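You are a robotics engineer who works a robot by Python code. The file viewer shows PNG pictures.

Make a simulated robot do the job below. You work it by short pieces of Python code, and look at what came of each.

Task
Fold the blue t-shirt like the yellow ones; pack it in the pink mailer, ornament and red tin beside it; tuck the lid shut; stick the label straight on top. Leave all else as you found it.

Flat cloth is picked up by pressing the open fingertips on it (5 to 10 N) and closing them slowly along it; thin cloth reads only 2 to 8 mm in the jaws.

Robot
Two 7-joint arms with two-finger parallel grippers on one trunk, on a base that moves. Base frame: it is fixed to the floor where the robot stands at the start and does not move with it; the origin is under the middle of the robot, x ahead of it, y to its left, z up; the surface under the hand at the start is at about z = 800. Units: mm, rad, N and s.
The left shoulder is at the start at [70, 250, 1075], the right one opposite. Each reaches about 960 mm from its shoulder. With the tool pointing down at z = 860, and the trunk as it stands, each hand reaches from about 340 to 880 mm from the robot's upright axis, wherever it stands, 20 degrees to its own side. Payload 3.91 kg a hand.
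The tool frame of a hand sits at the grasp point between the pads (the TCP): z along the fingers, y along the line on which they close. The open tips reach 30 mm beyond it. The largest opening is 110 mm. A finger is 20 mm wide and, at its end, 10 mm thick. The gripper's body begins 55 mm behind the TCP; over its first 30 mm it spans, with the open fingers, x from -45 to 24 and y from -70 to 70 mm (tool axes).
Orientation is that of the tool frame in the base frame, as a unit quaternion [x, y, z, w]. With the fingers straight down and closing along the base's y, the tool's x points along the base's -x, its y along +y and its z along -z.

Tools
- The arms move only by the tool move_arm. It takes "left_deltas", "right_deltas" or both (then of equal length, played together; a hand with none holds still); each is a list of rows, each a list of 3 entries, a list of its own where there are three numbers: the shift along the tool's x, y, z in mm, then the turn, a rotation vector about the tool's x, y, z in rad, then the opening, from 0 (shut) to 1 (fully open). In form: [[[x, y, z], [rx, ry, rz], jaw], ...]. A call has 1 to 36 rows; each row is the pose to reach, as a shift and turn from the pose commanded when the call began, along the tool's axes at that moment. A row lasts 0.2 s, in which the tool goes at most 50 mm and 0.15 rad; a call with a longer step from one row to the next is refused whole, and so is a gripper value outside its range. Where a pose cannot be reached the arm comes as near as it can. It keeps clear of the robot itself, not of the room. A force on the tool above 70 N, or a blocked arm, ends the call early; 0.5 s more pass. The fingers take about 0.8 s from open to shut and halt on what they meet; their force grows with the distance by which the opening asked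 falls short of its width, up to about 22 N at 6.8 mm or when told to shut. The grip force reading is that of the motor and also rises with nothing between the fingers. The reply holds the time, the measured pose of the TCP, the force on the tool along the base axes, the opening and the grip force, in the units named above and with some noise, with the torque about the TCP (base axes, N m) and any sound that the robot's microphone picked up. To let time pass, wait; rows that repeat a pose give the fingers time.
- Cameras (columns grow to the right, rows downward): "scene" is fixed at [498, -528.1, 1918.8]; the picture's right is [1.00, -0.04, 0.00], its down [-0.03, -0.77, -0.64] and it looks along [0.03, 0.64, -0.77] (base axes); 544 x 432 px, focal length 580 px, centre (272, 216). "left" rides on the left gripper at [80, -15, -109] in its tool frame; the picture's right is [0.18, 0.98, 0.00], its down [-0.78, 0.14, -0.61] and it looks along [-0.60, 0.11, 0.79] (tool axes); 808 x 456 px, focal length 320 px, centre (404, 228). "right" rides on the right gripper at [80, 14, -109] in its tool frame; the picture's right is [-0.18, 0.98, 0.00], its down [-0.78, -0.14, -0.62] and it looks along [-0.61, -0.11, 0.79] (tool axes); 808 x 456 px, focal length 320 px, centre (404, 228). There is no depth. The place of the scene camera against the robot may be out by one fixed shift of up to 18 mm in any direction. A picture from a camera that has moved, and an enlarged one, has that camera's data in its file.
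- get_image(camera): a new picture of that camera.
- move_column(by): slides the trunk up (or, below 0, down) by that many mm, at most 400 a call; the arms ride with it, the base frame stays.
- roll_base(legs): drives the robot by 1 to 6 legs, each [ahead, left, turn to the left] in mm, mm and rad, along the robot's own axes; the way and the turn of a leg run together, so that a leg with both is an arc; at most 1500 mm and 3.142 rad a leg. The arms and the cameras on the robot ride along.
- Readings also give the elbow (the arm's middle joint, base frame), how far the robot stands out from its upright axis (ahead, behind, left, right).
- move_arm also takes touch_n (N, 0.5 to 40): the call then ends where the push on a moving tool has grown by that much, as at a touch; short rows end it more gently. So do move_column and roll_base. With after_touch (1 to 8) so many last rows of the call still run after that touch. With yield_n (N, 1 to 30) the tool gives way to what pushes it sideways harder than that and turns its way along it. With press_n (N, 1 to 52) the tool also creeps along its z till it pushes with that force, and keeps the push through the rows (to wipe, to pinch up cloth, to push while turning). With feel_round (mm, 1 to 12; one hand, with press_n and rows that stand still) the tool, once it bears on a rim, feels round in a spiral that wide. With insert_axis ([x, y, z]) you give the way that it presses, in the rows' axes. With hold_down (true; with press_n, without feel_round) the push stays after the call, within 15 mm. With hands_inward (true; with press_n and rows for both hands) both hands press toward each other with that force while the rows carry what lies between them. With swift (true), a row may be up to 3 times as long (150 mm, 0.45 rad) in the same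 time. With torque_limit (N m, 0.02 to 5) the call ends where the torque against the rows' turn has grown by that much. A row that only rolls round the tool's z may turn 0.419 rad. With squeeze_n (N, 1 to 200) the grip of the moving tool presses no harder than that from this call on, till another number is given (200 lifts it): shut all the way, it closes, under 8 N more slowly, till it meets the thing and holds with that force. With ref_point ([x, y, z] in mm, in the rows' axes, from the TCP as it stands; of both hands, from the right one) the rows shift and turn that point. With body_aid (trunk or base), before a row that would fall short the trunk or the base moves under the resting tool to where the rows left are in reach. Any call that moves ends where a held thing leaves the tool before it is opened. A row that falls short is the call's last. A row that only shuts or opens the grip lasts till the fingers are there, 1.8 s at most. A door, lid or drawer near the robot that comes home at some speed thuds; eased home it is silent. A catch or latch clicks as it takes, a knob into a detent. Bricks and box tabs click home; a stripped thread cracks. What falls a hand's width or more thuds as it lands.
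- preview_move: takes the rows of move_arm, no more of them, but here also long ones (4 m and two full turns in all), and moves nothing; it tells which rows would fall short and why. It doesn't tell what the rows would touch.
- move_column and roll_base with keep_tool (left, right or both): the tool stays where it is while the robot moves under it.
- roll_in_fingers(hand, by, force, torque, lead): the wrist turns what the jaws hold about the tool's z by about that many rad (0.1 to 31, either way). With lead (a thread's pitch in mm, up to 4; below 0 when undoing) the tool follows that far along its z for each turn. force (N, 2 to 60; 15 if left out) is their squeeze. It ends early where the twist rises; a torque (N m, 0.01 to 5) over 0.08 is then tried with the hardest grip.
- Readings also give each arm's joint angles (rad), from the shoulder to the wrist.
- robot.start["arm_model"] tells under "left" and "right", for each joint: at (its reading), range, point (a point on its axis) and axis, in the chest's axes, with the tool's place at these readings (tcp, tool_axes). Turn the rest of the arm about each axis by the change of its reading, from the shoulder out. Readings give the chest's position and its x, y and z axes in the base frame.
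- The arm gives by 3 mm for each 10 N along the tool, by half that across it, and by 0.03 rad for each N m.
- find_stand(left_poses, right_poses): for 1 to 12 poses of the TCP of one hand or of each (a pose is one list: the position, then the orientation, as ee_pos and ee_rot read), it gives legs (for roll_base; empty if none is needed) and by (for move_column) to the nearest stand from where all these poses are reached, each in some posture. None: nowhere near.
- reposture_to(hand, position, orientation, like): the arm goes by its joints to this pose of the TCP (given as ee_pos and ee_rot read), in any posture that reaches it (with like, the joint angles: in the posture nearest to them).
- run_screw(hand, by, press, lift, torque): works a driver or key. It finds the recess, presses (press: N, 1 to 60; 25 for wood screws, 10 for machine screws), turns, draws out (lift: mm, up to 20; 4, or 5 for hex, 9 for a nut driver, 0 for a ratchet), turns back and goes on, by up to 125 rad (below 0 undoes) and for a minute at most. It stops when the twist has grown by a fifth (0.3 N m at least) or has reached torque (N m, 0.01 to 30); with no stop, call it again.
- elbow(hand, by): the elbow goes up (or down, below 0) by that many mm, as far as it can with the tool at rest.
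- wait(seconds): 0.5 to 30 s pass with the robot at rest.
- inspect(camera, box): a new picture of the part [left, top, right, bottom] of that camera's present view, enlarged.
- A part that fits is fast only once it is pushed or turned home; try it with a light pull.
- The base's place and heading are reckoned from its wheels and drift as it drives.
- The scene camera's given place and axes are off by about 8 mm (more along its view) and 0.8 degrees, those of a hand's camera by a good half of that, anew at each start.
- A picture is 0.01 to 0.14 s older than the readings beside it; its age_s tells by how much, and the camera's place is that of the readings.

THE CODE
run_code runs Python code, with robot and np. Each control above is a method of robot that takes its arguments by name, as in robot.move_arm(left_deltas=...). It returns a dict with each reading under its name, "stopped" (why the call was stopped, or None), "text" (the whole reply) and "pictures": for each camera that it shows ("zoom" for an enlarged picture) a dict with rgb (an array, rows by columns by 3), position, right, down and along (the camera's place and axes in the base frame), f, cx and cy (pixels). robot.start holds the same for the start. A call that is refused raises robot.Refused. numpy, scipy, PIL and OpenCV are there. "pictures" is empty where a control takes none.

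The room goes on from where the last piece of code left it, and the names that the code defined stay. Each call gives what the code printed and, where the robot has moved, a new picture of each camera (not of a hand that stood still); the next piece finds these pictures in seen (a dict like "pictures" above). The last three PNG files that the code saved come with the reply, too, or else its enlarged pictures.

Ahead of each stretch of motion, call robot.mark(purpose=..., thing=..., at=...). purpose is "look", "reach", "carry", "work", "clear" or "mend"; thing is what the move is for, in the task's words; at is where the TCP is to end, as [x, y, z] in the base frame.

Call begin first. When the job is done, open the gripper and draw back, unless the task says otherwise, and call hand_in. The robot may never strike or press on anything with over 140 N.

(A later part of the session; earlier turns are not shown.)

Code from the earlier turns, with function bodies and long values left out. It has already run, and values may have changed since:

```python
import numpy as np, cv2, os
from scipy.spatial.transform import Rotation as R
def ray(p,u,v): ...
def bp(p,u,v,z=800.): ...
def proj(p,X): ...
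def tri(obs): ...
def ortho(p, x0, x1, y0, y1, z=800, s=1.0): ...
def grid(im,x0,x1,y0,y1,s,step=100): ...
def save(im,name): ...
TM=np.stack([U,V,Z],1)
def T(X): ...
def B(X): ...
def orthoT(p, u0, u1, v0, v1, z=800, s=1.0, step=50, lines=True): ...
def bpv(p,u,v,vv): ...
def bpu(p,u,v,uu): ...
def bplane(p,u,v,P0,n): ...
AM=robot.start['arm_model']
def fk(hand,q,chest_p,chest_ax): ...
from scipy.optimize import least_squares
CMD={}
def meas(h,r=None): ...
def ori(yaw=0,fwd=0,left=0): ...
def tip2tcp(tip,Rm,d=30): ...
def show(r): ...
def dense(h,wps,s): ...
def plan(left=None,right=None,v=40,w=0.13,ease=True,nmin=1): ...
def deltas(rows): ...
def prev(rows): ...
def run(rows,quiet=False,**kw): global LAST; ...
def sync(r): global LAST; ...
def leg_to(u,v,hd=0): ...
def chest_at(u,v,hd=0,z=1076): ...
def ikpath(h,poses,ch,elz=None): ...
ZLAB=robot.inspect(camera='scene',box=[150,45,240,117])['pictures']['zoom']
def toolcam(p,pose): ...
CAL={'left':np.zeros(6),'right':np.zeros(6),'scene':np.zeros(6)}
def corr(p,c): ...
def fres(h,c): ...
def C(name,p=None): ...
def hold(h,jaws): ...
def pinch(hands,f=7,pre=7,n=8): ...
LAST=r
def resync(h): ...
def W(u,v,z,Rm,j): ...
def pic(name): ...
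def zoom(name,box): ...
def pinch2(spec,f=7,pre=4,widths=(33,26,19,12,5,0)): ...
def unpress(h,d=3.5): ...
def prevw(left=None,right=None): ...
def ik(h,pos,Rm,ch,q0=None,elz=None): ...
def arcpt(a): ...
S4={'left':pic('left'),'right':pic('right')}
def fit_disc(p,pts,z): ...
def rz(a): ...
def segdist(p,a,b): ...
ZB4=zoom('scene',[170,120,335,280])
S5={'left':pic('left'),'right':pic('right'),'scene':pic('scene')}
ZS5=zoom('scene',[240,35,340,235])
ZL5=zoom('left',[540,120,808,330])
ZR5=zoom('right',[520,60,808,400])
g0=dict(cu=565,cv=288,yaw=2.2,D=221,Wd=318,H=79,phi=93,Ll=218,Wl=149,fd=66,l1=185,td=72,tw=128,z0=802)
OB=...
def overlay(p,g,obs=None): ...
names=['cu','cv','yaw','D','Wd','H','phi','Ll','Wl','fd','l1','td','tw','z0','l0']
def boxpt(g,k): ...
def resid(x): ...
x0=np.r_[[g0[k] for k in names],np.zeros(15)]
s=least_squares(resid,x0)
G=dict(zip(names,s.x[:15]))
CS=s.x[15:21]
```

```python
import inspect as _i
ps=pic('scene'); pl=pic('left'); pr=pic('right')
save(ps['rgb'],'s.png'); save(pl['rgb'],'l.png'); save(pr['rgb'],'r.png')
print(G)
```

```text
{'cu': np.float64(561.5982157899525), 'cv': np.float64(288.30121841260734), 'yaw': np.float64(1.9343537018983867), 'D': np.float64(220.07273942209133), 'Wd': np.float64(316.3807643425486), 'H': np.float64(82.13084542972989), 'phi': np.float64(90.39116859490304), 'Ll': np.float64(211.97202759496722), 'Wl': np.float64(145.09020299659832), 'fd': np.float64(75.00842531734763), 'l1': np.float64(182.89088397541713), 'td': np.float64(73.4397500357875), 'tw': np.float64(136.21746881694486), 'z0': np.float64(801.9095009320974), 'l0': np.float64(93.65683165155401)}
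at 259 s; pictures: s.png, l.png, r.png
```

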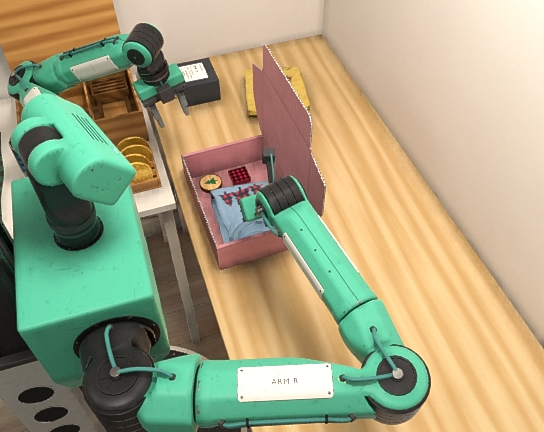

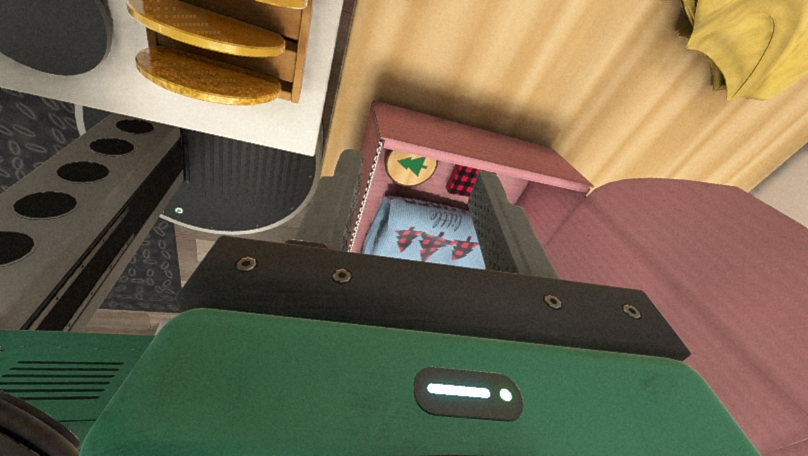

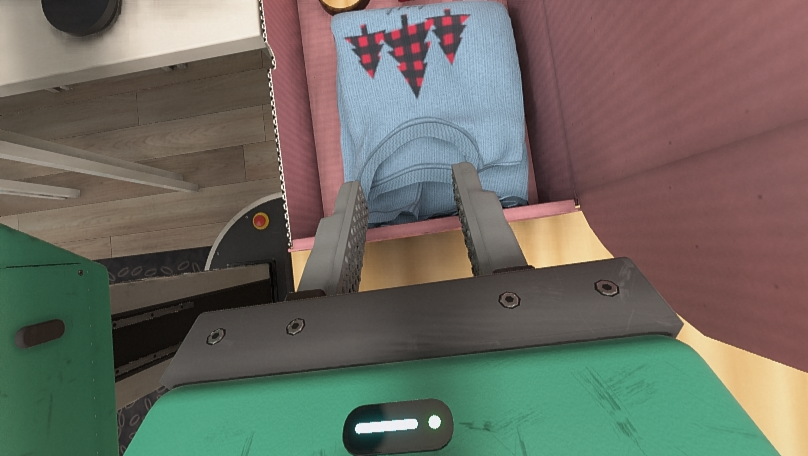

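```python
z=zoom('scene',[165,30,365,280]); save(z['rgb'],'z.png')
print(LAST['text'])
print(AM['right']['range'],AM['left']['range'])
```

```text
time_s: 259.2
left_ee_pos: [282.4, 574.9, 1013.6]
left_ee_rot: [0.525, 0.847, 0.066, 0.056]
left_force: [0.5, 0.6, 0.3]
left_ft_torque: [-0.06, 0.04, 0.0]
left_grip_width: 56.2
left_grip_force: 0.0
left_joint angles: [2.016, 1.906, -1.401, 2.466, 1.85, -1.906, -0.798]
left_elbow: [-63.1, 659.1, 1027.0]
right_ee_pos: [499.7, 285.9, 987.4]
right_ee_rot: [0.546, 0.764, 0.201, -0.277]
right_force: [0.0, -0.1, -0.3]
right_ft_torque: [0.04, 0.04, -0.01]
right_grip_width: 44.2
right_grip_force: 0.1
right_joint angles: [1.602, 0.356, -1.422, 2.107, -1.581, 1.002, 0.173]
right_elbow: [687.0, -167.0, 1087.2]
right joints allow a turn about the tool's z of: [2.793, -3.142]
trunk travel left (down, up): [-507.0, 433.0]
robot x, y, heading: [149.1, 62.9, 0.286]
stands out: [520.0, 290.0, 710.0, 440.0]
chest position: [151.1, 61.9, 1072.0]
chest axes: [[0.9589, 0.2836, -0.0024], [-0.2836, 0.9589, -0.0015], [0.0019, 0.0021, 1.0]]
[[-1.15192, 2.96706], [-0.40143, 2.56563], [-2.56563, 2.56563], [0.03491, 2.51327], [-2.86234, 2.86234], [-2.00713, 2.00713], [-3.00197, 3.00197]] [[-1.15192, 2.96706], [-0.40143, 2.56563], [-2.56563, 2.56563], [0.03491, 2.51327], [-2.86234, 2.86234], [-2.00713, 2.00713], [-3.00197, 3.00197]]
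at 259 s; pictures: z.png
```

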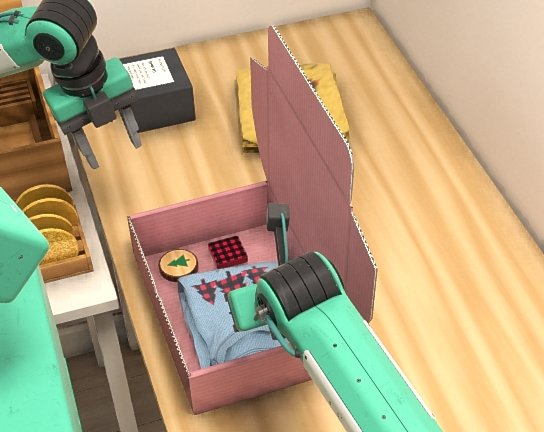

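```python
z=zoom('right',[280,120,600,300]); save(z['rgb'],'z.png')
print(T(pr['position']))
o=orthoT(pr,430,700,100,400,822,3,20); save(o,'o.png')
z2=zoom('left',[340,80,620,280]); save(z2['rgb'],'z2.png')
```

```text
[ 575.1  123.4 1123.6]
at 259 s; pictures: z.png, o.png, z2.png
```

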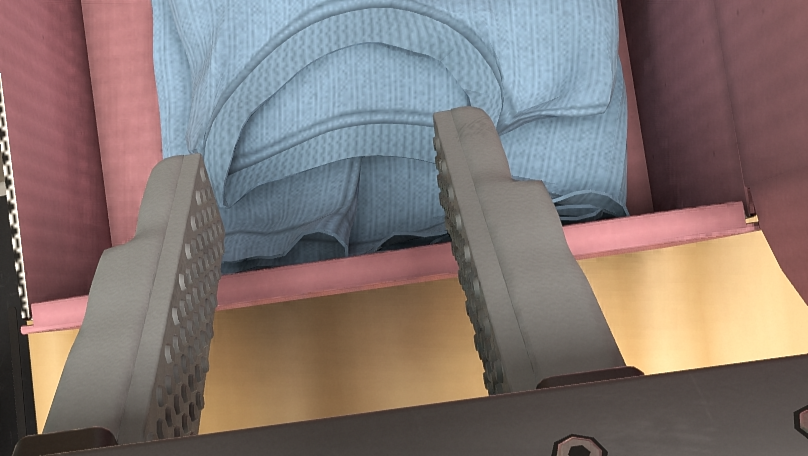

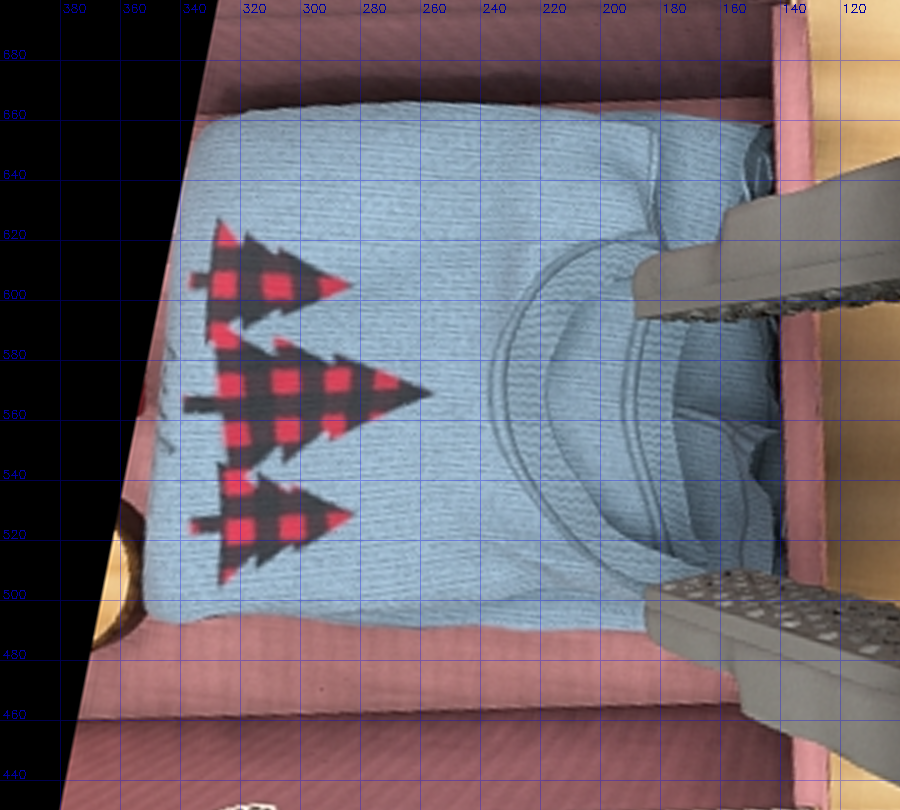

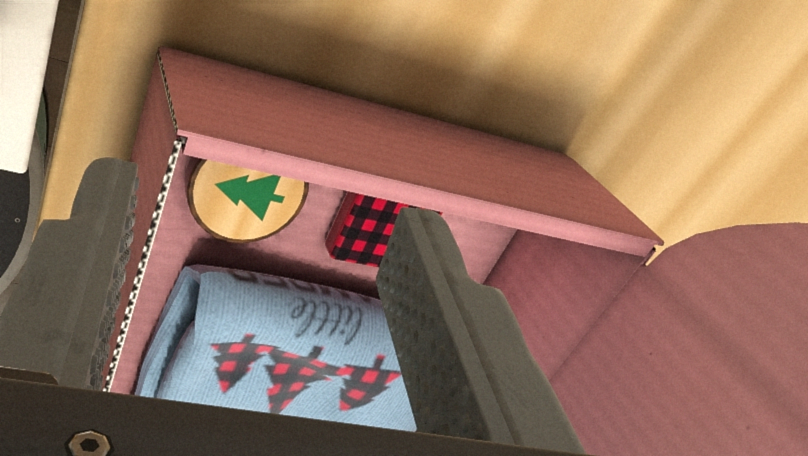

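```python
def lidframe(g,phi=None):
    ph=np.radians(g['phi'] if phi is None else phi);M=rz(g['yaw'])
    O=M@np.array([g['D']/2-1.5,0,g['H']+1])+np.array([g['cu'],g['cv'],g['z0']])
    return O,M@np.array([-np.cos(ph),0,np.sin(ph)]),M@np.array([0,1.,0]),M@np.array([-np.sin(ph),0,-np.cos(ph)])
def onlid(p,x,y,g=None,phi=None):
    O,l,b,n=lidframe(g or G,phi);c=T(p['position']);d=T(p['along']+(x-p['cx'])/p['f']*p['right']+(y-p['cy'])/p['f']*p['down'])
    X=c+d*((O-c)@n)/(d@n);return np.round([(X-O)@l,(X-O)@b],1)
print('left flap');
for xy in [(590,190),(600,184),(620,180),(650,178),(690,180),(737,187),(780,206),(806,218)]: print(xy,onlid(pl,*xy))
print('right flap')
for xy in [(581,208),(592,228),(612,254),(660,305),(700,337),(750,353),(806,371)]: print(xy,onlid(pr,*xy))
def flapR(s,al,gam,up=True,phi=None,g=None):
    O,l,b,n=lidframe(g or G,phi);a=np.radians(al);ga=np.radians(gam)
    f=s*np.cos(a)*b+np.sin(a)*n
    z=-(np.cos(ga)*l+np.sin(ga)*f);x=(np.sin(ga)*l-np.cos(ga)*f)*(1 if up else -1);y=np.cross(z,x)
    return TM@np.c_[x,y,z]
def flapP(s,al,lt,dt,phi=None,g=None,off=0):
    O,l,b,n=lidframe(g or G,phi);a=np.radians(al);g=g or G
    return O+lt*l+s*g['Wl']*b+dt*(s*np.cos(a)*b+np.sin(a)*n)+off*(s*np.sin(a)*b-np.cos(a)*n)
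np.set_printoptions(suppress=True,precision=0,linewidth=200)
for z in (1072,1200):
  ch=chest_at(161,17.3,0,z);print('chest z',z)
  for h,s,up in (('right',-1,True),('left',1,True),('left',1,False)):
    print(h,up)
    ikpath(h,[(tip2tcp(flapP(s,a,130,42),flapR(s,a,55,up)),flapR(s,a,55,up)) for a in (0,30,60,90,105)],ch)
```

```text
left flap
(590, 190) [ -3.4 153.9]
(600, 184) [  1.5 164.6]
(620, 180) [ 16.1 178.8]
(650, 178) [ 37.4 194.7]
(690, 180) [ 63.4 209.6]
(737, 187) [ 90.1 221.3]
(780, 206) [115.3 224.3]
(806, 218) [128.6 225.7]
right flap
(581, 208) [   2.2 -160.2]
(592, 228) [  13.2 -174.7]
(612, 254) [  32.7 -191. ]
(660, 305) [  68.6 -214.1]
(700, 337) [  90.6 -222.9]
(750, 353) [ 112.4 -221.7]
(806, 371) [ 129.7 -220.7]
chest z 1072
right True
right [ 678.   80. 1032.] err 0.0 q [1.44, 0.53, -1.21, 1.93, -1.34, 0.95, -0.26] elb [ 582. -416. 1033.] wr [ 669.  -75. 1147.]
right [ 645.   88. 1032.] err 0.0 q [1.39, 0.46, -1.15, 2.21, -2.06, 1.16, 0.66] elb [ 591. -392. 1012.] wr [ 557.  -49. 1148.]
right [ 619.  112. 1033.] err 0.0 q [1.46, 0.2, -1.24, 2.26, -2.41, 1.7, 1.29] elb [ 624. -289. 1035.] wr [ 473.   29. 1148.]
right [ 609.  145. 1033.] err 0.0 q [1.74, -0.07, -1.45, 2.06, -2.26, 2.01, 1.89] elb [ 621. -183. 1139.] wr [ 440.  139. 1149.]
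right [ 611.  162. 1033.] err 0.0 q [1.92, -0.18, -1.57, 1.89, -2.02, 2.01, 2.16] elb [ 595. -137. 1205.] wr [ 445.  197. 1149.]
left True
left [ 664.  504. 1032.] err 0.0 q [1.84, 1.49, -1.66, 1.57, 2.54, -1.58, 1.78] elb [ 280.  667. 1082.] wr [ 645.  659. 1147.]
left [ 631.  494. 1032.] err 0.0 q [1.85, 1.76, -1.6, 1.92, 2.33, -1.18, 2.25] elb [ 178.  667. 1055.] wr [ 535.  626. 1148.]
left [ 607.  468. 1033.] err 0.0 q [1.79, 1.91, -1.49, 2.27, 1.83, -0.89, 3.0] elb [ 118.  654. 1047.] wr [ 456.  542. 1148.]
left [ 600.  435. 1033.] err 17.6 q [0.25, 2.57, -0.59, 2.51, 2.86, 0.25, 2.63] elb [ 164.  497. 1394.] wr [ 429.  450. 1140.]
left [ 602.  418. 1033.] err 60.3 q [0.17, 2.57, -0.56, 2.51, 2.86, 0.36, 2.79] elb [ 190.  497. 1398.] wr [ 438.  444. 1128.]
left False
left [ 664.  504. 1032.] err 0.0 q [1.74, 1.49, -1.56, 1.57, 2.54, -1.59, -1.35] elb [ 280.  667. 1080.] wr [ 645.  659. 1147.]
left [ 631.  494. 1032.] err 0.0 q [1.74, 1.76, -1.51, 1.92, 2.35, -1.16, -0.91] elb [ 176.  667. 1063.] wr [ 534.  626. 1148.]
left [ 607.  468. 1033.] err 0.0 q [1.71, 1.91, -1.42, 2.27, 1.84, -0.86, -0.15] elb [ 114.  654. 1058.] wr [ 456.  542. 1148.]
left [ 600.  435. 1033.] err 7.5 q [1.77, 1.8, -1.41, 2.51, 1.18, -1.13, 0.84] elb [ 159.  664. 1060.] wr [ 436.  436. 1153.]
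left [ 602.  418. 1033.] err 24.5 q [1.72, 1.58, -1.34, 2.51, 1.07, -1.47, 1.2] elb [ 244.  670. 1077.] wr [ 463.  385. 1166.]
chest z 1200
right True
right [ 678.   80. 1032.] err 0.0 q [1.28, 0.57, -1.36, 1.94, -1.46, 0.79, -0.38] elb [ 564. -427. 1103.] wr [ 669.  -75. 1147.]
right [ 645.   88. 1032.] err 0.0 q [1.03, 0.47, -1.18, 2.22, -2.36, 1.1, 0.54] elb [ 546. -396. 1017.] wr [ 557.  -49. 1148.]
right [ 619.  112. 1033.] err 0.0 q [0.99, 0.2, -1.27, 2.28, -2.86, 1.67, 1.06] elb [ 563. -291.  985.] wr [ 473.   29. 1148.]
right [ 609.  145. 1033.] err 0.0 q [1.45, -0.07, -1.64, 2.07, -2.59, 2.01, 1.9] elb [ 624. -182. 1149.] wr [ 440.  139. 1149.]
right [ 611.  162. 1033.] err 0.0 q [1.67, -0.22, -1.76, 1.9, -2.25, 2.01, 2.26] elb [ 614. -122. 1231.] wr [ 445.  197. 1149.]
left True
left [ 664.  504. 1032.] err 0.0 q [1.66, 1.5, -1.8, 1.58, 2.55, -1.4, 1.53] elb [ 278.  668. 1198.] wr [ 645.  659. 1147.]
left [ 631.  494. 1032.] err 0.0 q [1.63, 1.77, -1.76, 1.93, 2.39, -0.93, 1.94] elb [ 169.  666. 1191.] wr [ 535.  626. 1148.]
left [ 607.  468. 1033.] err 0.0 q [1.55, 1.94, -1.72, 2.29, 1.7, -0.5, 2.86] elb [ 105.  651. 1198.] wr [ 456.  542. 1148.]
left [ 600.  435. 1033.] err 13.9 q [-0.3, 2.53, -0.55, 2.51, 2.6, 0.73, 2.84] elb [ 342.  509. 1500.] wr [ 441.  443. 1149.]
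left [ 602.  418. 1033.] err 41.2 q [-0.4, 2.57, -0.43, 2.51, 2.86, 0.81, 2.87] elb [ 374.  495. 1497.] wr [ 457.  420. 1143.]
left False
left [ 664.  504. 1032.] err 0.0 q [1.57, 1.5, -1.7, 1.58, 2.54, -1.41, -1.61] elb [ 277.  668. 1196.] wr [ 644.  659. 1147.]
left [ 631.  494. 1032.] err 0.0 q [1.54, 1.77, -1.68, 1.93, 2.42, -0.91, -1.22] elb [ 170.  666. 1199.] wr [ 534.  626. 1148.]
left [ 607.  468. 1033.] err 0.0 q [1.44, 1.93, -1.63, 2.29, 1.73, -0.46, -0.29] elb [ 108.  651. 1214.] wr [ 456.  542. 1148.]
left [ 600.  435. 1033.] err 13.9 q [1.97, 1.88, -2.1, 2.51, 0.7, -0.89, 0.93] elb [ 138.  657. 1149.] wr [ 441.  443. 1149.]
left [ 602.  418. 1033.] err 35.2 q [1.72, 1.62, -1.89, 2.51, 0.57, -1.2, 1.4] elb [ 230.  671. 1192.] wr [ 474.  394. 1155.]
at 259 s; pictures: none, as the robot has not moved
```

```python
z=zoom('scene',[150,45,240,117]); save(z['rgb'],'z.png')
save(ZLAB['rgb'],'z2.png')
z3=zoom('left',[0,0,400,300]); save(z3['rgb'],'z3.png')
print(CS, CAL['scene'])
```

```text
[ 4.  2.  4.  0. -0. -0.] [0. 0. 0. 0. 0. 0.]
at 259 s; pictures: z.png, z2.png, z3.png
```

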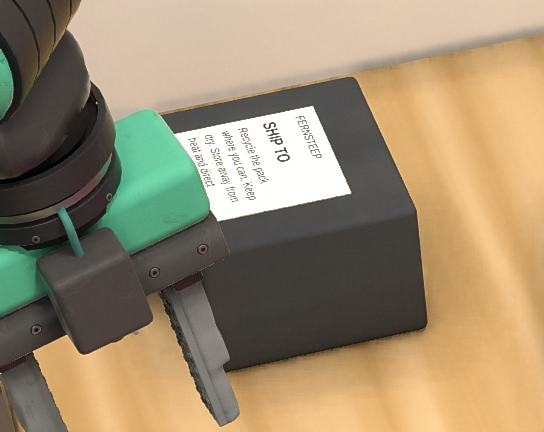

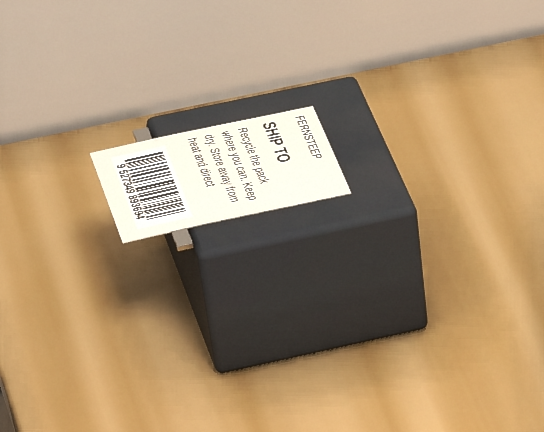

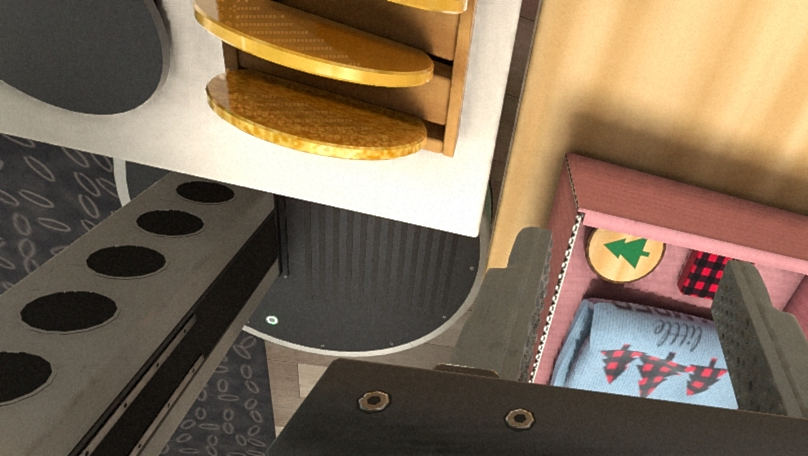

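```python
np.set_printoptions(suppress=True,precision=1,linewidth=200)
print(LAST['time_s'],T(CMD['left'][0]),T(CMD['right'][0]))
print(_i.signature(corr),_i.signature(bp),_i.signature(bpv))
Z=corr(ZLAB,CS)
a=bp(Z,217,374,803);b_=bp(Z,427,328,803);print('bottom near corners',a,b_)
for zt in (880,890,900,910):
    print(zt,'top',[bp(Z,*xy,zt)[:2] for xy in [(198,256),(417,207),(356,76),(146,117)]])
    print('   label',[bp(Z,*xy,zt)[:2] for xy in [(123,243),(351,193),(313,106),(90,153)]])
```

```text
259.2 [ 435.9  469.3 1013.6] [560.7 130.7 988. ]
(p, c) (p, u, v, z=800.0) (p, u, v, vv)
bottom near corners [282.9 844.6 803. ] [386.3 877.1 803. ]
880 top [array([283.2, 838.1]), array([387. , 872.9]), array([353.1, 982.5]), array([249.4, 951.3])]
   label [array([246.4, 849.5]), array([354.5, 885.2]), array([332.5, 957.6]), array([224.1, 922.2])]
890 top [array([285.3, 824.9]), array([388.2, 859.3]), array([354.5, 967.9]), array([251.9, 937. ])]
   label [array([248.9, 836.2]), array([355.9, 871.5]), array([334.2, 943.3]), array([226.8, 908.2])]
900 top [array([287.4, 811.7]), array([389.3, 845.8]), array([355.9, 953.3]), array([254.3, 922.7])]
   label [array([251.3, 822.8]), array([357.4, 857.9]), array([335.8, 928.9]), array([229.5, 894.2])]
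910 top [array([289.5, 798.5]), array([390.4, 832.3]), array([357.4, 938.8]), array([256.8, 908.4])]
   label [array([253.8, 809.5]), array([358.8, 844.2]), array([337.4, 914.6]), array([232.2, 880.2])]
at 259 s; pictures: none, as the robot has not moved
```

```python
print('disp',[T(bp(Z,*xy,876))[:2] for xy in [(198,256),(417,207),(356,76),(146,117)]])
LB=np.array([T(bp(Z,*xy,878)) for xy in [(123,243),(351,193),(313,106),(90,153)]]);print(LB)
print('bar',[T(bp(Z,*xy,874))[:2] for xy in [(178,247),(191,244),(133,131),(146,128)]])
print('len',np.linalg.norm(LB[1]-LB[0]),np.linalg.norm(LB[2]-LB[3]),'wid',np.linalg.norm(LB[3]-LB[0]),np.linalg.norm(LB[2]-LB[1]),'yaw',np.degrees(np.arctan2(*(LB[1]+LB[2]-LB[0]-LB[3])[[1,0]])))
np.set_printoptions(suppress=True,precision=0,linewidth=200)
for (bu,bv,z) in ((20,133,1072),):
  ch=chest_at(bu,bv,0,z);print('stand',bu,bv,z)
  for h,s,up in (('right',-1,True),('left',1,True),('left',1,False)):
    print(h,up)
    ikpath(h,[(tip2tcp(flapP(s,a,130,42),flapR(s,a,55,up)),flapR(s,a,55,up)) for a in (0,30,60,90,105)],ch)
save(robot.start['pictures']['scene']['rgb'],'s0.png')
save(zoom('scene',[0,60,270,330])['rgb'],'z.png')
```

```text
disp [array([512.8, 726.7]), array([622.7, 730.2]), array([621.6, 845.4]), array([513. , 845.2])]
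[[480.4 745.5 878. ]
 [594.4 748.7 878. ]
 [594.2 824.5 878. ]
 [480.  821.8 878. ]]
bar [array([505.5, 739.3]), array([512. , 739.6]), array([504.7, 838.6]), array([511.4, 839. ])]
len 114.06484223118537 114.26748150904116 wid 76.26383369246962 75.84839066316296 yaw 1.4864459900219202
stand 20 133 1072
right True
right [ 678.   80. 1032.] err 0.0 q [1.37, 0.58, -1.05, 1.52, -1.13, 1.23, -0.74] elb [ 427. -320. 1011.] wr [ 669.  -75. 1147.]
right [ 645.   88. 1032.] err 0.0 q [1.32, 0.68, -1.04, 1.9, -1.71, 1.03, 0.09] elb [ 403. -352. 1001.] wr [ 557.  -49. 1148.]
right [ 619.  112. 1033.] err 0.0 q [1.32, 0.54, -1.06, 2.1, -2.31, 1.38, 0.85] elb [ 432. -304.  993.] wr [ 473.   29. 1148.]
right [ 609.  145. 1033.] err 0.0 q [1.4, 0.27, -1.18, 2.03, -2.59, 1.89, 1.32] elb [ 474. -202. 1010.] wr [ 440.  139. 1149.]
right [ 611.  162. 1033.] err 0.0 q [1.57, 0.17, -1.36, 1.9, -2.48, 2.01, 1.63] elb [ 486. -163. 1074.] wr [ 445.  197. 1149.]
left True
left [ 664.  504. 1032.] err 0.0 q [1.85, 1.1, -1.79, 1.36, 2.62, -1.38, 1.79] elb [ 282.  733. 1122.] wr [ 645.  659. 1147.]
left [ 631.  494. 1032.] err 0.0 q [1.96, 1.33, -1.83, 1.79, 2.28, -0.89, 2.4] elb [ 195.  770. 1109.] wr [ 535.  626. 1148.]
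left [ 607.  468. 1033.] err 37.3 q [2.63, 1.3, -2.57, 2.03, 1.96, -0.54, 3.0] elb [ 162.  768. 1166.] wr [ 480.  578. 1146.]
left [ 600.  435. 1033.] err 142.0 q [2.55, 1.23, -2.57, 1.98, 2.14, -0.41, 3.0] elb [ 181.  760. 1180.] wr [ 499.  575. 1131.]
left [ 602.  418. 1033.] err 190.4 q [2.47, 1.18, -2.57, 1.97, 2.3, -0.23, 3.0] elb [ 203.  751. 1189.] wr [ 512.  563. 1107.]
left False
left [ 664.  504. 1032.] err 0.0 q [1.54, 1.09, -1.33, 1.36, 2.42, -1.46, -1.22] elb [ 289.  732. 1070.] wr [ 645.  659. 1147.]
left [ 631.  494. 1032.] err 0.0 q [1.56, 1.33, -1.36, 1.79, 2.16, -0.97, -0.67] elb [ 201.  770. 1074.] wr [ 534.  626. 1148.]
left [ 607.  468. 1033.] err 0.0 q [1.56, 1.39, -1.34, 2.14, 1.41, -0.85, 0.35] elb [ 178.  776. 1075.] wr [ 456.  542. 1148.]
left [ 600.  435. 1033.] err 0.0 q [1.58, 1.19, -1.33, 2.3, 0.87, -1.36, 1.18] elb [ 257.  749. 1077.] wr [ 430.  430. 1148.]
left [ 602.  418. 1033.] err 0.0 q [1.61, 1.02, -1.36, 2.28, 0.78, -1.67, 1.43] elb [ 316.  715. 1083.] wr [ 439.  372. 1148.]
at 259 s; pictures: s0.png, z.png
```

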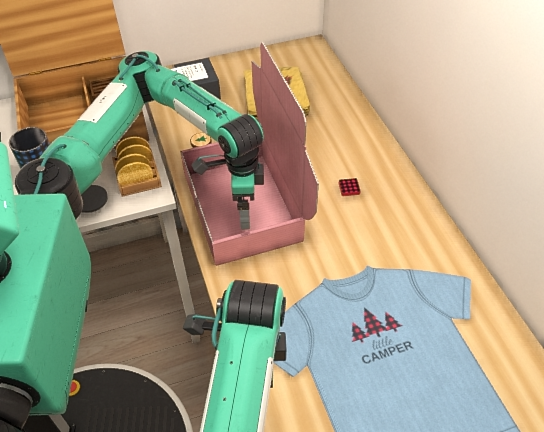

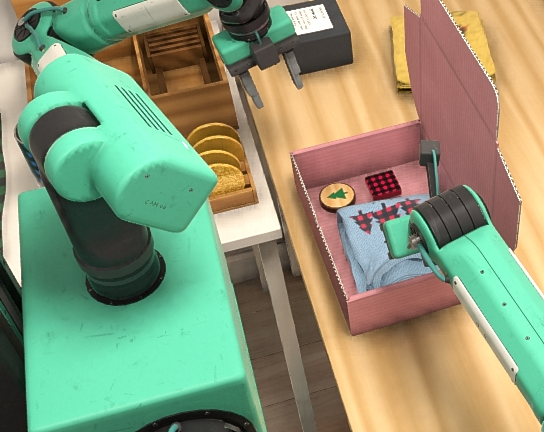

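```python
np.set_printoptions(suppress=True,precision=0,linewidth=200)
S0=corr(robot.start['pictures']['scene'],CS)
im=cv2.resize(np.ascontiguousarray(S0['rgb'][0:240,0:240]),None,fx=4,fy=4,interpolation=cv2.INTER_CUBIC);save(im,'a.png')
z=zoom('scene',[0,0,240,190]);save(z['rgb'],'z.png')
for zt in (750,800,830,860,890):
    print(zt,[T(bp(S0,*xy,zt))[:2] for xy in [(13,75),(123,58),(148,112),(25,128)]])
save(robot.start['pictures']['left']['rgb'],'l0.png')
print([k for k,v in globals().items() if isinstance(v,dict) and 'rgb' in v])
```

```text
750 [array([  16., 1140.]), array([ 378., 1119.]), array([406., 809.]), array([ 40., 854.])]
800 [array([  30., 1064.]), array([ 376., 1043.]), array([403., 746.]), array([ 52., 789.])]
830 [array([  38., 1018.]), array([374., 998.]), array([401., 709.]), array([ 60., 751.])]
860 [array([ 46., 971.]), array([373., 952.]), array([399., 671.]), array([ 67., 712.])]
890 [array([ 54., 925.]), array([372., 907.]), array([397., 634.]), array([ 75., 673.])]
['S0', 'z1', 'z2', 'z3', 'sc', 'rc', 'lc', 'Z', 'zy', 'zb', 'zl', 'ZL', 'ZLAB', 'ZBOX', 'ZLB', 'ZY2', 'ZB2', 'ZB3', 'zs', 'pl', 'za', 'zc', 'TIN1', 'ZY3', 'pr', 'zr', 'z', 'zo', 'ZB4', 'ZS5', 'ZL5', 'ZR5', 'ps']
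at 259 s; pictures: a.png, z.png, l0.png
```

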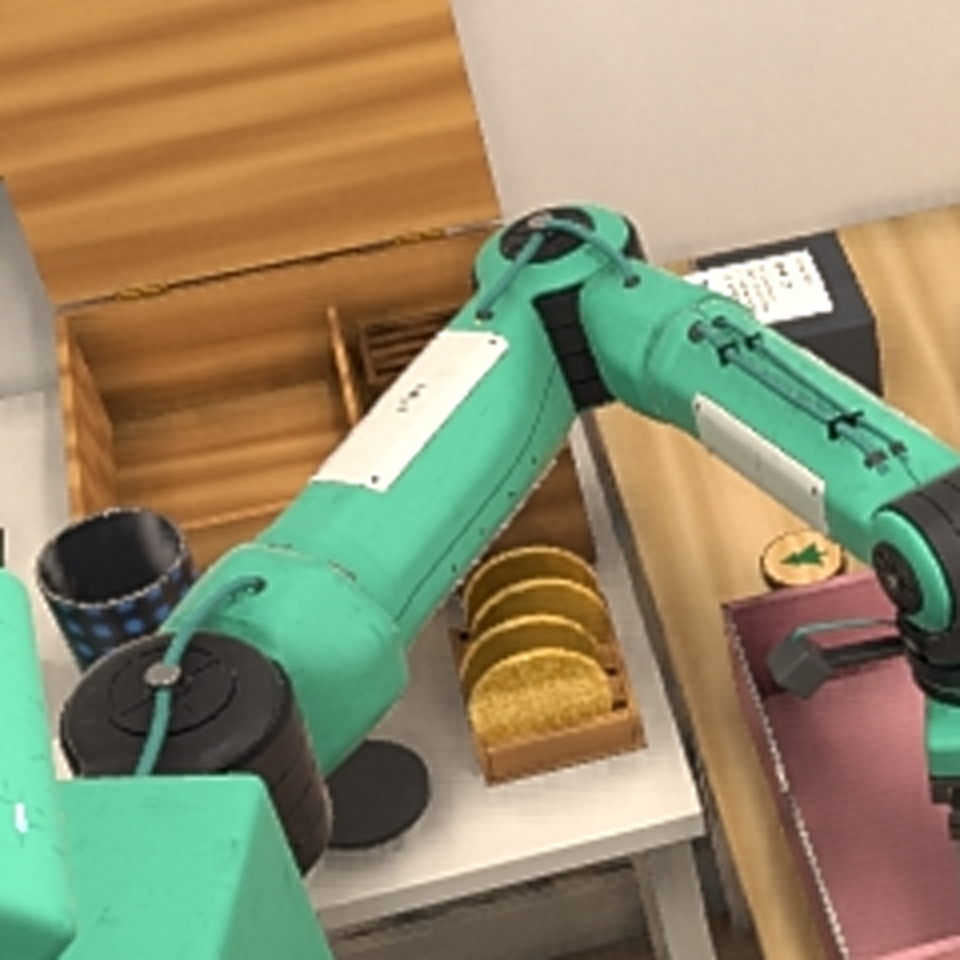

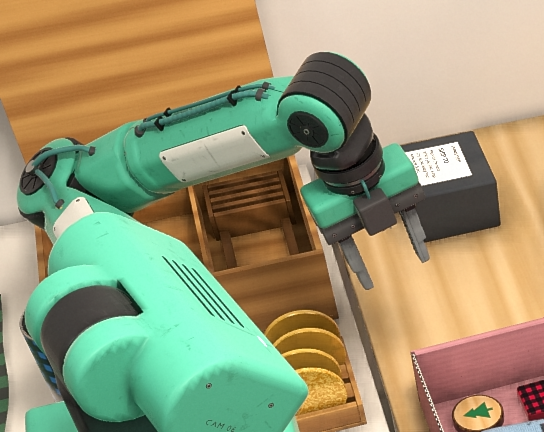

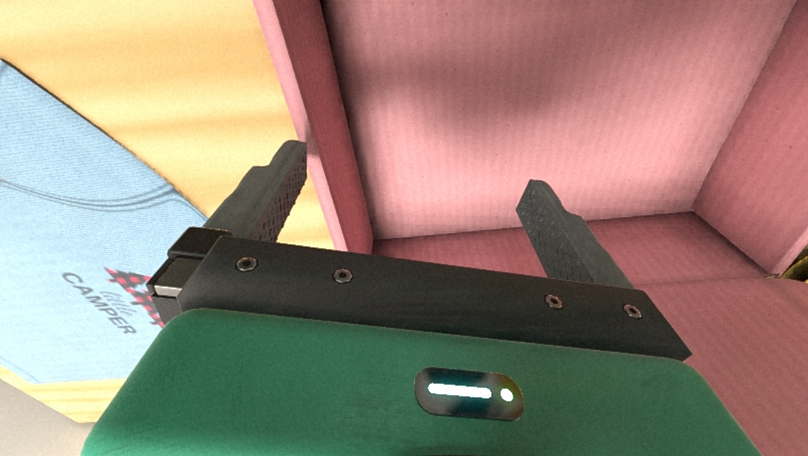

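```python
zc_=corr(z,CS)
print('bottom',T(bp(S0,595/4,562/4,750)),T(bp(zc_,337,318,750)))
for zt in (850,870,890,910):
    print(zt,'front top',T(bp(zc_,325,252,zt))[:2],'back top r',T(bp(S0,500/4,220/4,zt))[:2],'back top l',T(bp(S0,57/4,310/4,zt))[:2])
for (bu,bv,zz) in ((40,100,1072),(20,133,1072),(20,133,1200)):
  ch=chest_at(bu,bv,0,zz);print('stand',bu,bv,zz)
  P=[]
  for f in (50,):
    for yw in (0,25):
      Rm=rz(yw)@ori(180,f,0);P.append((tip2tcp([500,785,878],Rm),Rm))
      Rm=ori(180,f,0)
  q0=np.array([1.58,1.19,-1.33,2.3,0.87,-1.36,1.18])
  for nm,tip,Rm in (('camup',[500,785,878],ori(180,50,0)),('camdown',[500,785,878],ori(0,50,0)),('y90',[500,785,878],ori(90,50,0)),('y-90',[500,785,878],ori(-90,50,0)),('place y90',[520,288,900],ori(90,50,0)),('place y-90',[520,288,900],ori(-90,50,0))):
      q,e,pts=ik('left',tip2tcp(tip,Rm),Rm,ch,q0);print(nm,'err %.1f'%e,np.round(q,2).tolist(),'elb',pts[3],'wr',pts[5],'y',np.round(100*T(Rm[:,1])))
```

```text
bottom [384. 679. 750.] [384. 680. 750.]
850 front top [388. 691.] back top r [382. 982.] back top l [ 46. 973.]
870 front top [387. 666.] back top r [381. 951.] back top l [ 52. 942.]
890 front top [386. 641.] back top r [380. 920.] back top l [ 57. 912.]
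910 front top [384. 616.] back top r [379. 890.] back top l [ 62. 881.]
stand 40 100 1072
camup err 0.0 [1.77, 2.03, -1.8, 1.9, 1.62, -0.69, 2.95] elb [ -48.  720. 1035.] wr [ 317.  785. 1025.] y [  -0. -100.   -0.]
camdown err 0.0 [1.82, 2.04, -1.83, 1.9, 1.6, -0.71, -0.19] elb [ -48.  719. 1025.] wr [ 317.  785. 1025.] y [ -0. 100.   0.]
y90 err 0.0 [1.8, 2.04, -1.82, 1.9, 1.61, -0.7, 1.38] elb [ -48.  719. 1029.] wr [ 317.  785. 1025.] y [-64.   0. -77.]
y-90 err 0.0 [1.84, 2.04, -1.84, 1.9, 1.6, -0.72, -1.76] elb [ -48.  718. 1022.] wr [ 317.  785. 1025.] y [64.  0. 77.]
place y90 err 33.2 [1.17, 0.82, -1.21, 2.51, 0.65, -1.84, 3.0] elb [377. 631. 966.] wr [ 374.  272. 1057.] y [-64.   0. -77.]
place y-90 err 33.2 [1.55, 0.86, -1.6, 2.51, 0.74, -1.66, 0.07] elb [ 385.  642. 1065.] wr [ 374.  272. 1057.] y [64.  0. 77.]
stand 20 133 1072
camup err 0.0 [0.75, 2.02, -1.19, 1.96, 1.87, -0.23, 3.0] elb [ -13.  754. 1191.] wr [ 317.  785. 1025.] y [  -0. -100.   -0.]
camdown err 0.0 [1.67, 1.98, -1.76, 1.96, 1.51, -0.63, -0.02] elb [ -52.  760. 1052.] wr [ 317.  785. 1025.] y [ -0. 100.   0.]
y90 err 0.0 [1.71, 1.99, -1.78, 1.96, 1.51, -0.65, 1.55] elb [ -53.  760. 1046.] wr [ 317.  785. 1025.] y [-64.   0. -77.]
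y-90 err 0.0 [1.64, 1.98, -1.74, 1.96, 1.52, -0.62, -1.59] elb [ -52.  761. 1057.] wr [ 317.  785. 1025.] y [64.  0. 77.]
place y90 err 8.2 [1.12, 0.72, -1.2, 2.51, 0.52, -1.88, 2.99] elb [373. 636. 941.] wr [ 345.  283. 1049.] y [-64.   0. -77.]
place y-90 err 8.3 [1.68, 0.76, -1.77, 2.51, 0.69, -1.63, 0.22] elb [ 390.  647. 1100.] wr [ 345.  283. 1049.] y [64.  0. 77.]
stand 20 133 1200
camup err 0.0 [0.64, 1.84, -1.36, 1.87, 2.39, 0.04, 2.38] elb [  40.  777. 1272.] wr [ 317.  785. 1025.] y [  -0. -100.   -0.]
camdown err 0.0 [0.85, 1.83, -1.52, 1.87, 0.72, -0.04, 0.86] elb [  26.  777. 1255.] wr [ 317.  785. 1025.] y [ -0. 100.   0.]
y90 err 0.0 [1.52, 1.87, -2.01, 1.87, 1.35, -0.23, 1.67] elb [ -13.  773. 1195.] wr [ 317.  785. 1025.] y [-64.   0. -77.]
y-90 err 0.0 [0.73, 1.84, -1.43, 1.87, -0.1, -0.03, 0.14] elb [  33.  777. 1264.] wr [ 317.  785. 1025.] y [64.  0. 77.]
place y90 err 0.0 [0.67, 0.75, -1.2, 2.43, 0.06, -1.66, 2.88] elb [284. 645. 964.] wr [ 337.  288. 1047.] y [-64.   0. -77.]
place y-90 err 0.0 [1.5, 0.71, -2.07, 2.43, 0.26, -1.55, 0.38] elb [ 402.  633. 1165.] wr [ 337.  288. 1047.] y [64.  0. 77.]
at 259 s; pictures: none, as the robot has not moved
```

```python
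robot.mark(purpose='reach',thing='side flaps of the pink mailer lid',at=B(flapP(-1,0,147,66)).tolist())
r=robot.roll_base(legs=[leg_to(0,133,0)],keep_tool='both');sync(r)
print(r['left_joint angles'],r['right_joint angles'])
```

```text
t 263.9 stopped: None
  left tcp [ 434.  473. 1014.] tip [439. 473. 985.] z [ 17.   0. -99.] x [-16.  99.  -2.] F [0. 0. 0.] w 56.2 gf 0.1 elb [ 188.  761. 1118.]
  right tcp [559. 133. 989.] tip [558. 153. 966.] z [ -2.  64. -77.] x [-3. 77. 64.] F [-0. -0. -0.] w 44.2 gf 0.0 elb [ 408. -329. 1058.]
  base [ -1. 132.   0.] 0.08766339733312152 chest z 1072.7
[1.915, 1.288, -1.513, 2.279, 1.74, -1.712, -0.401] [1.515, 0.606, -1.325, 1.824, -1.297, 1.136, -0.428]
at 264 s; pictures: scene
```

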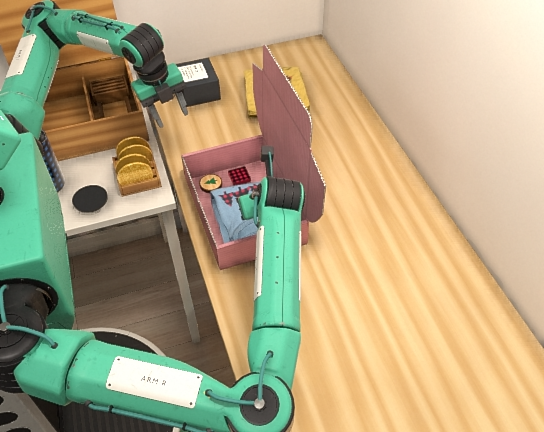

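```python
RR=flapR(-1,0,55,True);RL=flapR(1,0,55,False)
pR=flapP(-1,0,166,102);pL=flapP(1,0,166,102);print(pR,pL)
def slerp(A,Bm,t): return A@R.from_rotvec(t*R.from_matrix(A.T@Bm).as_rotvec()).as_matrix()
rows=plan(right=[W(612,62,1012,slerp(CMD['right'][1],RR,0.65),0.4),W(*pR,RR,0.4)],
          left=[W(580,535,1025,slerp(CMD['left'][1],RL,0.65),0.42),W(*pL,RL,0.4)],v=35)
if prev(rows):
    robot.mark(purpose='reach',thing='side flaps of the pink mailer lid',at=B(tip2tcp(pR,RR)).tolist())
    r=run(rows)
    pl=pic('left');pr=pic('right')
    save(overlay(pl,G),'l.png');save(overlay(pr,G),'r.png')
```

```text
[ 680.   45. 1051.] [ 663.  539. 1051.]
preview 10 rows: every row is in reach
t 267.1 stopped: None
  left tcp [ 662.  564. 1068.] tip [ 663.  540. 1050.] z [  3. -82. -57.] x [ -2.  57. -82.] F [ 0.  0. -0.] w 43.2 gf 0.1 elb [ 284.  718. 1100.]
  right tcp [ 680.   20. 1066.] tip [ 679.   44. 1049.] z [ -3.  82. -57.] x [-1. 57. 82.] F [-0. -0. -0.] w 44.2 gf 0.1 elb [ 394. -348. 1048.]
   ["left joints allow a turn about the tool's z of: [1.745, -4.538]", "right joints allow a turn about the tool's z of: [4.538, -2.094]"]
at 267 s; pictures: scene, right, left, l.png, r.png
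```

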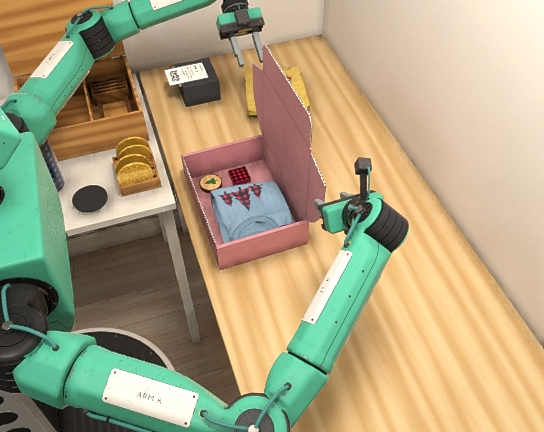

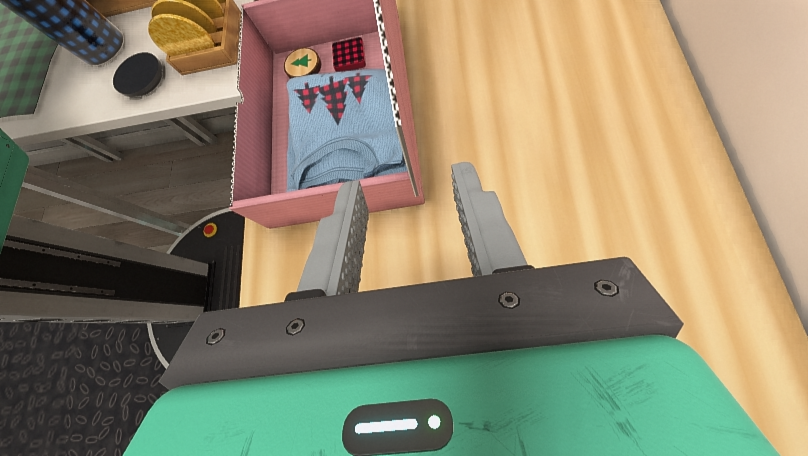

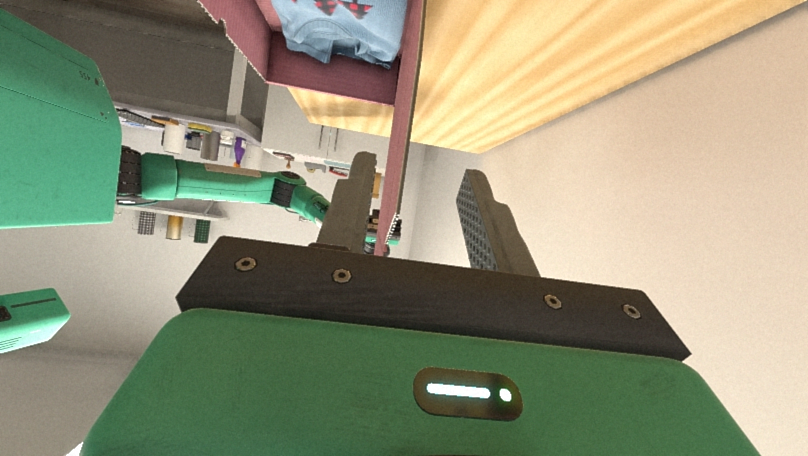

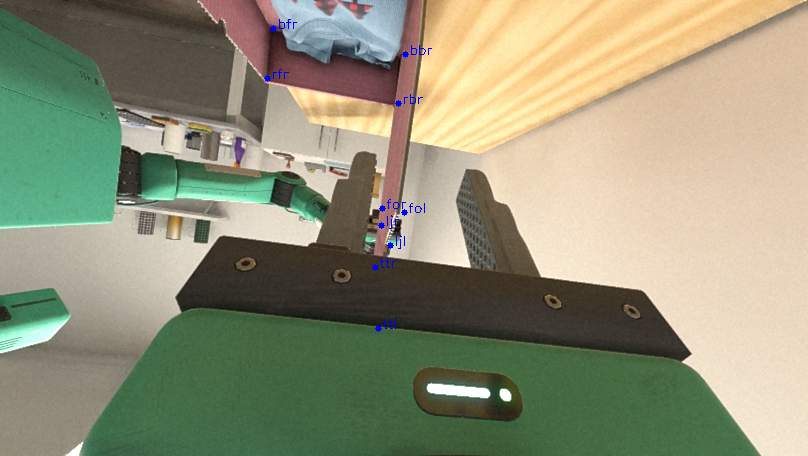

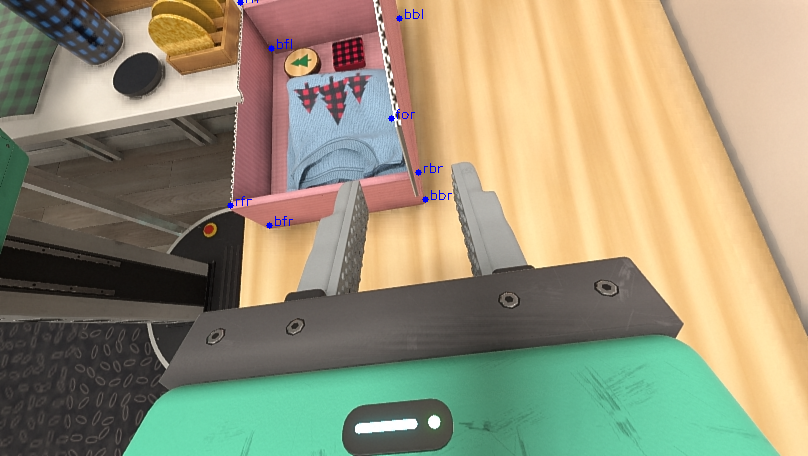

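```python
def fw(s,a,j,lt=130,dt=42,off=0,ah=None,phi=None):
    return W(*flapP(s,a,lt,dt,phi=phi,off=off),flapR(s,a if ah is None else ah,55,s<0,phi=phi),j)
robot.mark(purpose='reach',thing='side flaps of the pink mailer lid',at=B(fw(-1,0,0)[0]).tolist())
rows=plan(right=[fw(-1,0,0.3,148,72,off=1.5),fw(-1,0,0.065,off=1.5)],left=[fw(1,0,0.3,148,72,off=-1),fw(1,0,0.065,off=-1)],v=22)
for h in rows: rows[h].append(rows[h][-1])
r=run(rows,squeeze_n=6)
A=(15,30,45,60,75,90,105)
rows=plan(right=[fw(-1,a,0.065) for a in A],left=[fw(1,a,0.065) for a in A],v=30,w=0.11)
if not r['stopped'] and prev(rows):
    robot.mark(purpose='work',thing='side flaps of the pink mailer lid',at=B(fw(-1,105,0)[0]).tolist())
    r=run(rows);print(r['left_ft_torque'],r['right_ft_torque'])
    save(zoom('scene',[165,30,365,280])['rgb'],'z.png')
```

```text
t 269.8 stopped: None
  left tcp [ 663.  503. 1032.] tip [ 664.  479. 1014.] z [  2. -82. -57.] x [ -3.  57. -82.] F [-0.  1.  1.] w 6.2 gf 0.1 elb [ 289.  716. 1082.]
  right tcp [ 679.   81. 1030.] tip [ 678.  106. 1013.] z [ -3.  82. -57.] x [-2. 57. 82.] F [-0.  0. -1.] w 6.5 gf 0.0 elb [ 410. -320. 1034.]
   ["left joints allow a turn about the tool's z of: [1.745, -4.538]", "right joints allow a turn about the tool's z of: [4.712, -2.094]"]
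preview 19 rows: every row is in reach
t 274.0 stopped: None
  left tcp [ 602.  420. 1032.] tip [ 625.  428. 1015.] z [ 78.  25. -58.] x [-55. -17. -82.] F [1. 7. 0.] w 8.0 gf 3.4 elb [ 298.  704. 1131.]
  right tcp [ 612.  160. 1031.] tip [ 635.  154. 1014.] z [ 80. -19. -57.] x [ 56. -13.  82.] F [-0. -7.  1.] w 8.0 gf 3.1 elb [ 455. -182. 1153.]
   ["left joints allow a turn about the tool's z of: [4.887, -3.142]", "right joints allow a turn about the tool's z of: [1.571, -5.061]"]
[0.12, -0.04, 0.21] [-0.04, -0.01, -0.19]
at 274 s; pictures: scene, right, left, z.png
```

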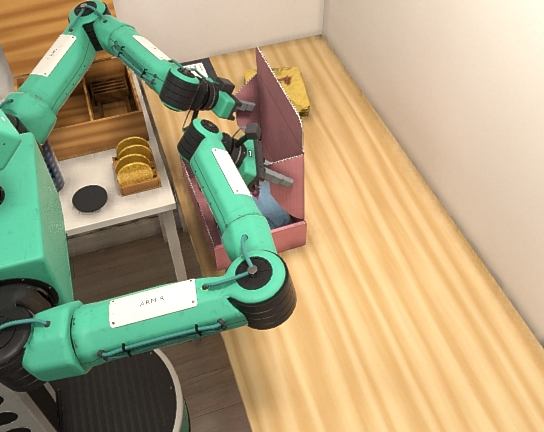

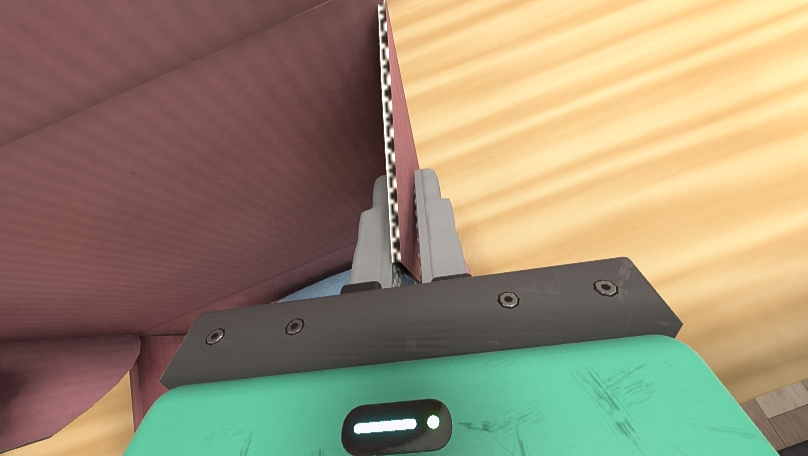

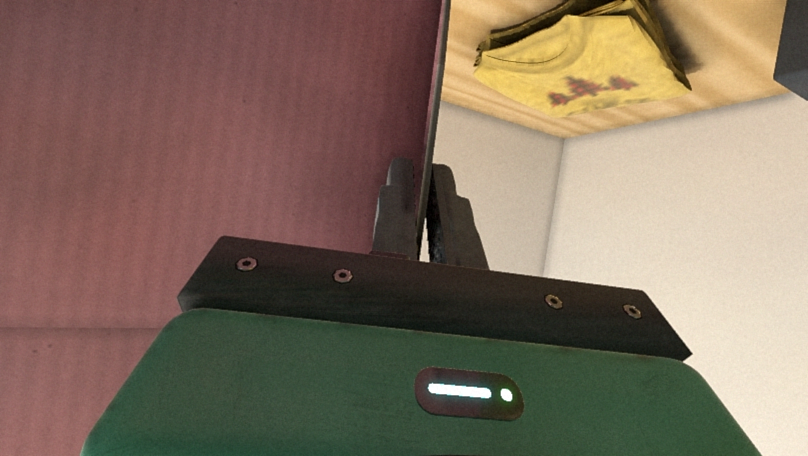

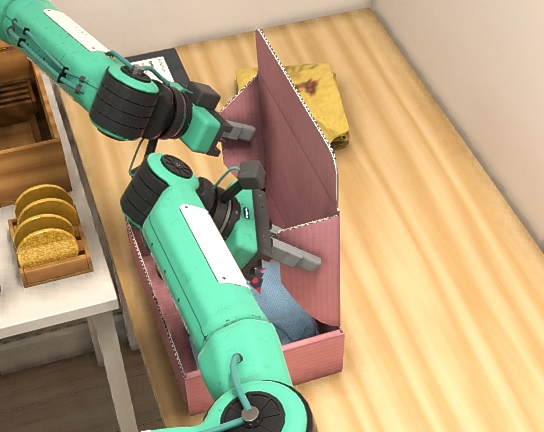

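```python
robot.mark(purpose='clear',thing='side flaps of the pink mailer lid',at=CMD['right'][0].tolist())
r=run({h:hold(h,[0.15,0.25,0.35,0.45,0.5,0.5]) for h in ('left','right')});print(r['left_ft_torque'],r['right_ft_torque'],r['left_force'],r['right_force'])
pl=pic('left');pr=pic('right')
ZS=zoom('scene',[165,30,365,280]);save(ZS['rgb'],'z.png')
```

```text
t 276.2 stopped: None
  left tcp [ 602.  418. 1032.] tip [ 626.  426. 1015.] z [ 78.  24. -58.] x [-56. -17. -81.] F [0. 1. 1.] w 55.5 gf 0.7 elb [ 298.  705. 1130.]
  right tcp [ 611.  161. 1031.] tip [ 635.  156. 1014.] z [ 80. -18. -58.] x [ 56. -13.  82.] F [-0. -1.  0.] w 54.8 gf 0.7 elb [ 453. -183. 1155.]
   ["left joints allow a turn about the tool's z of: [4.887, -3.142]", "right joints allow a turn about the tool's z of: [1.571, -5.061]"]
[0.0, -0.05, -0.05] [0.03, -0.01, 0.04] [-0.2, 1.0, 0.6] [0.0, -0.9, 0.1]
at 276 s; pictures: scene, right, left, z.png
```

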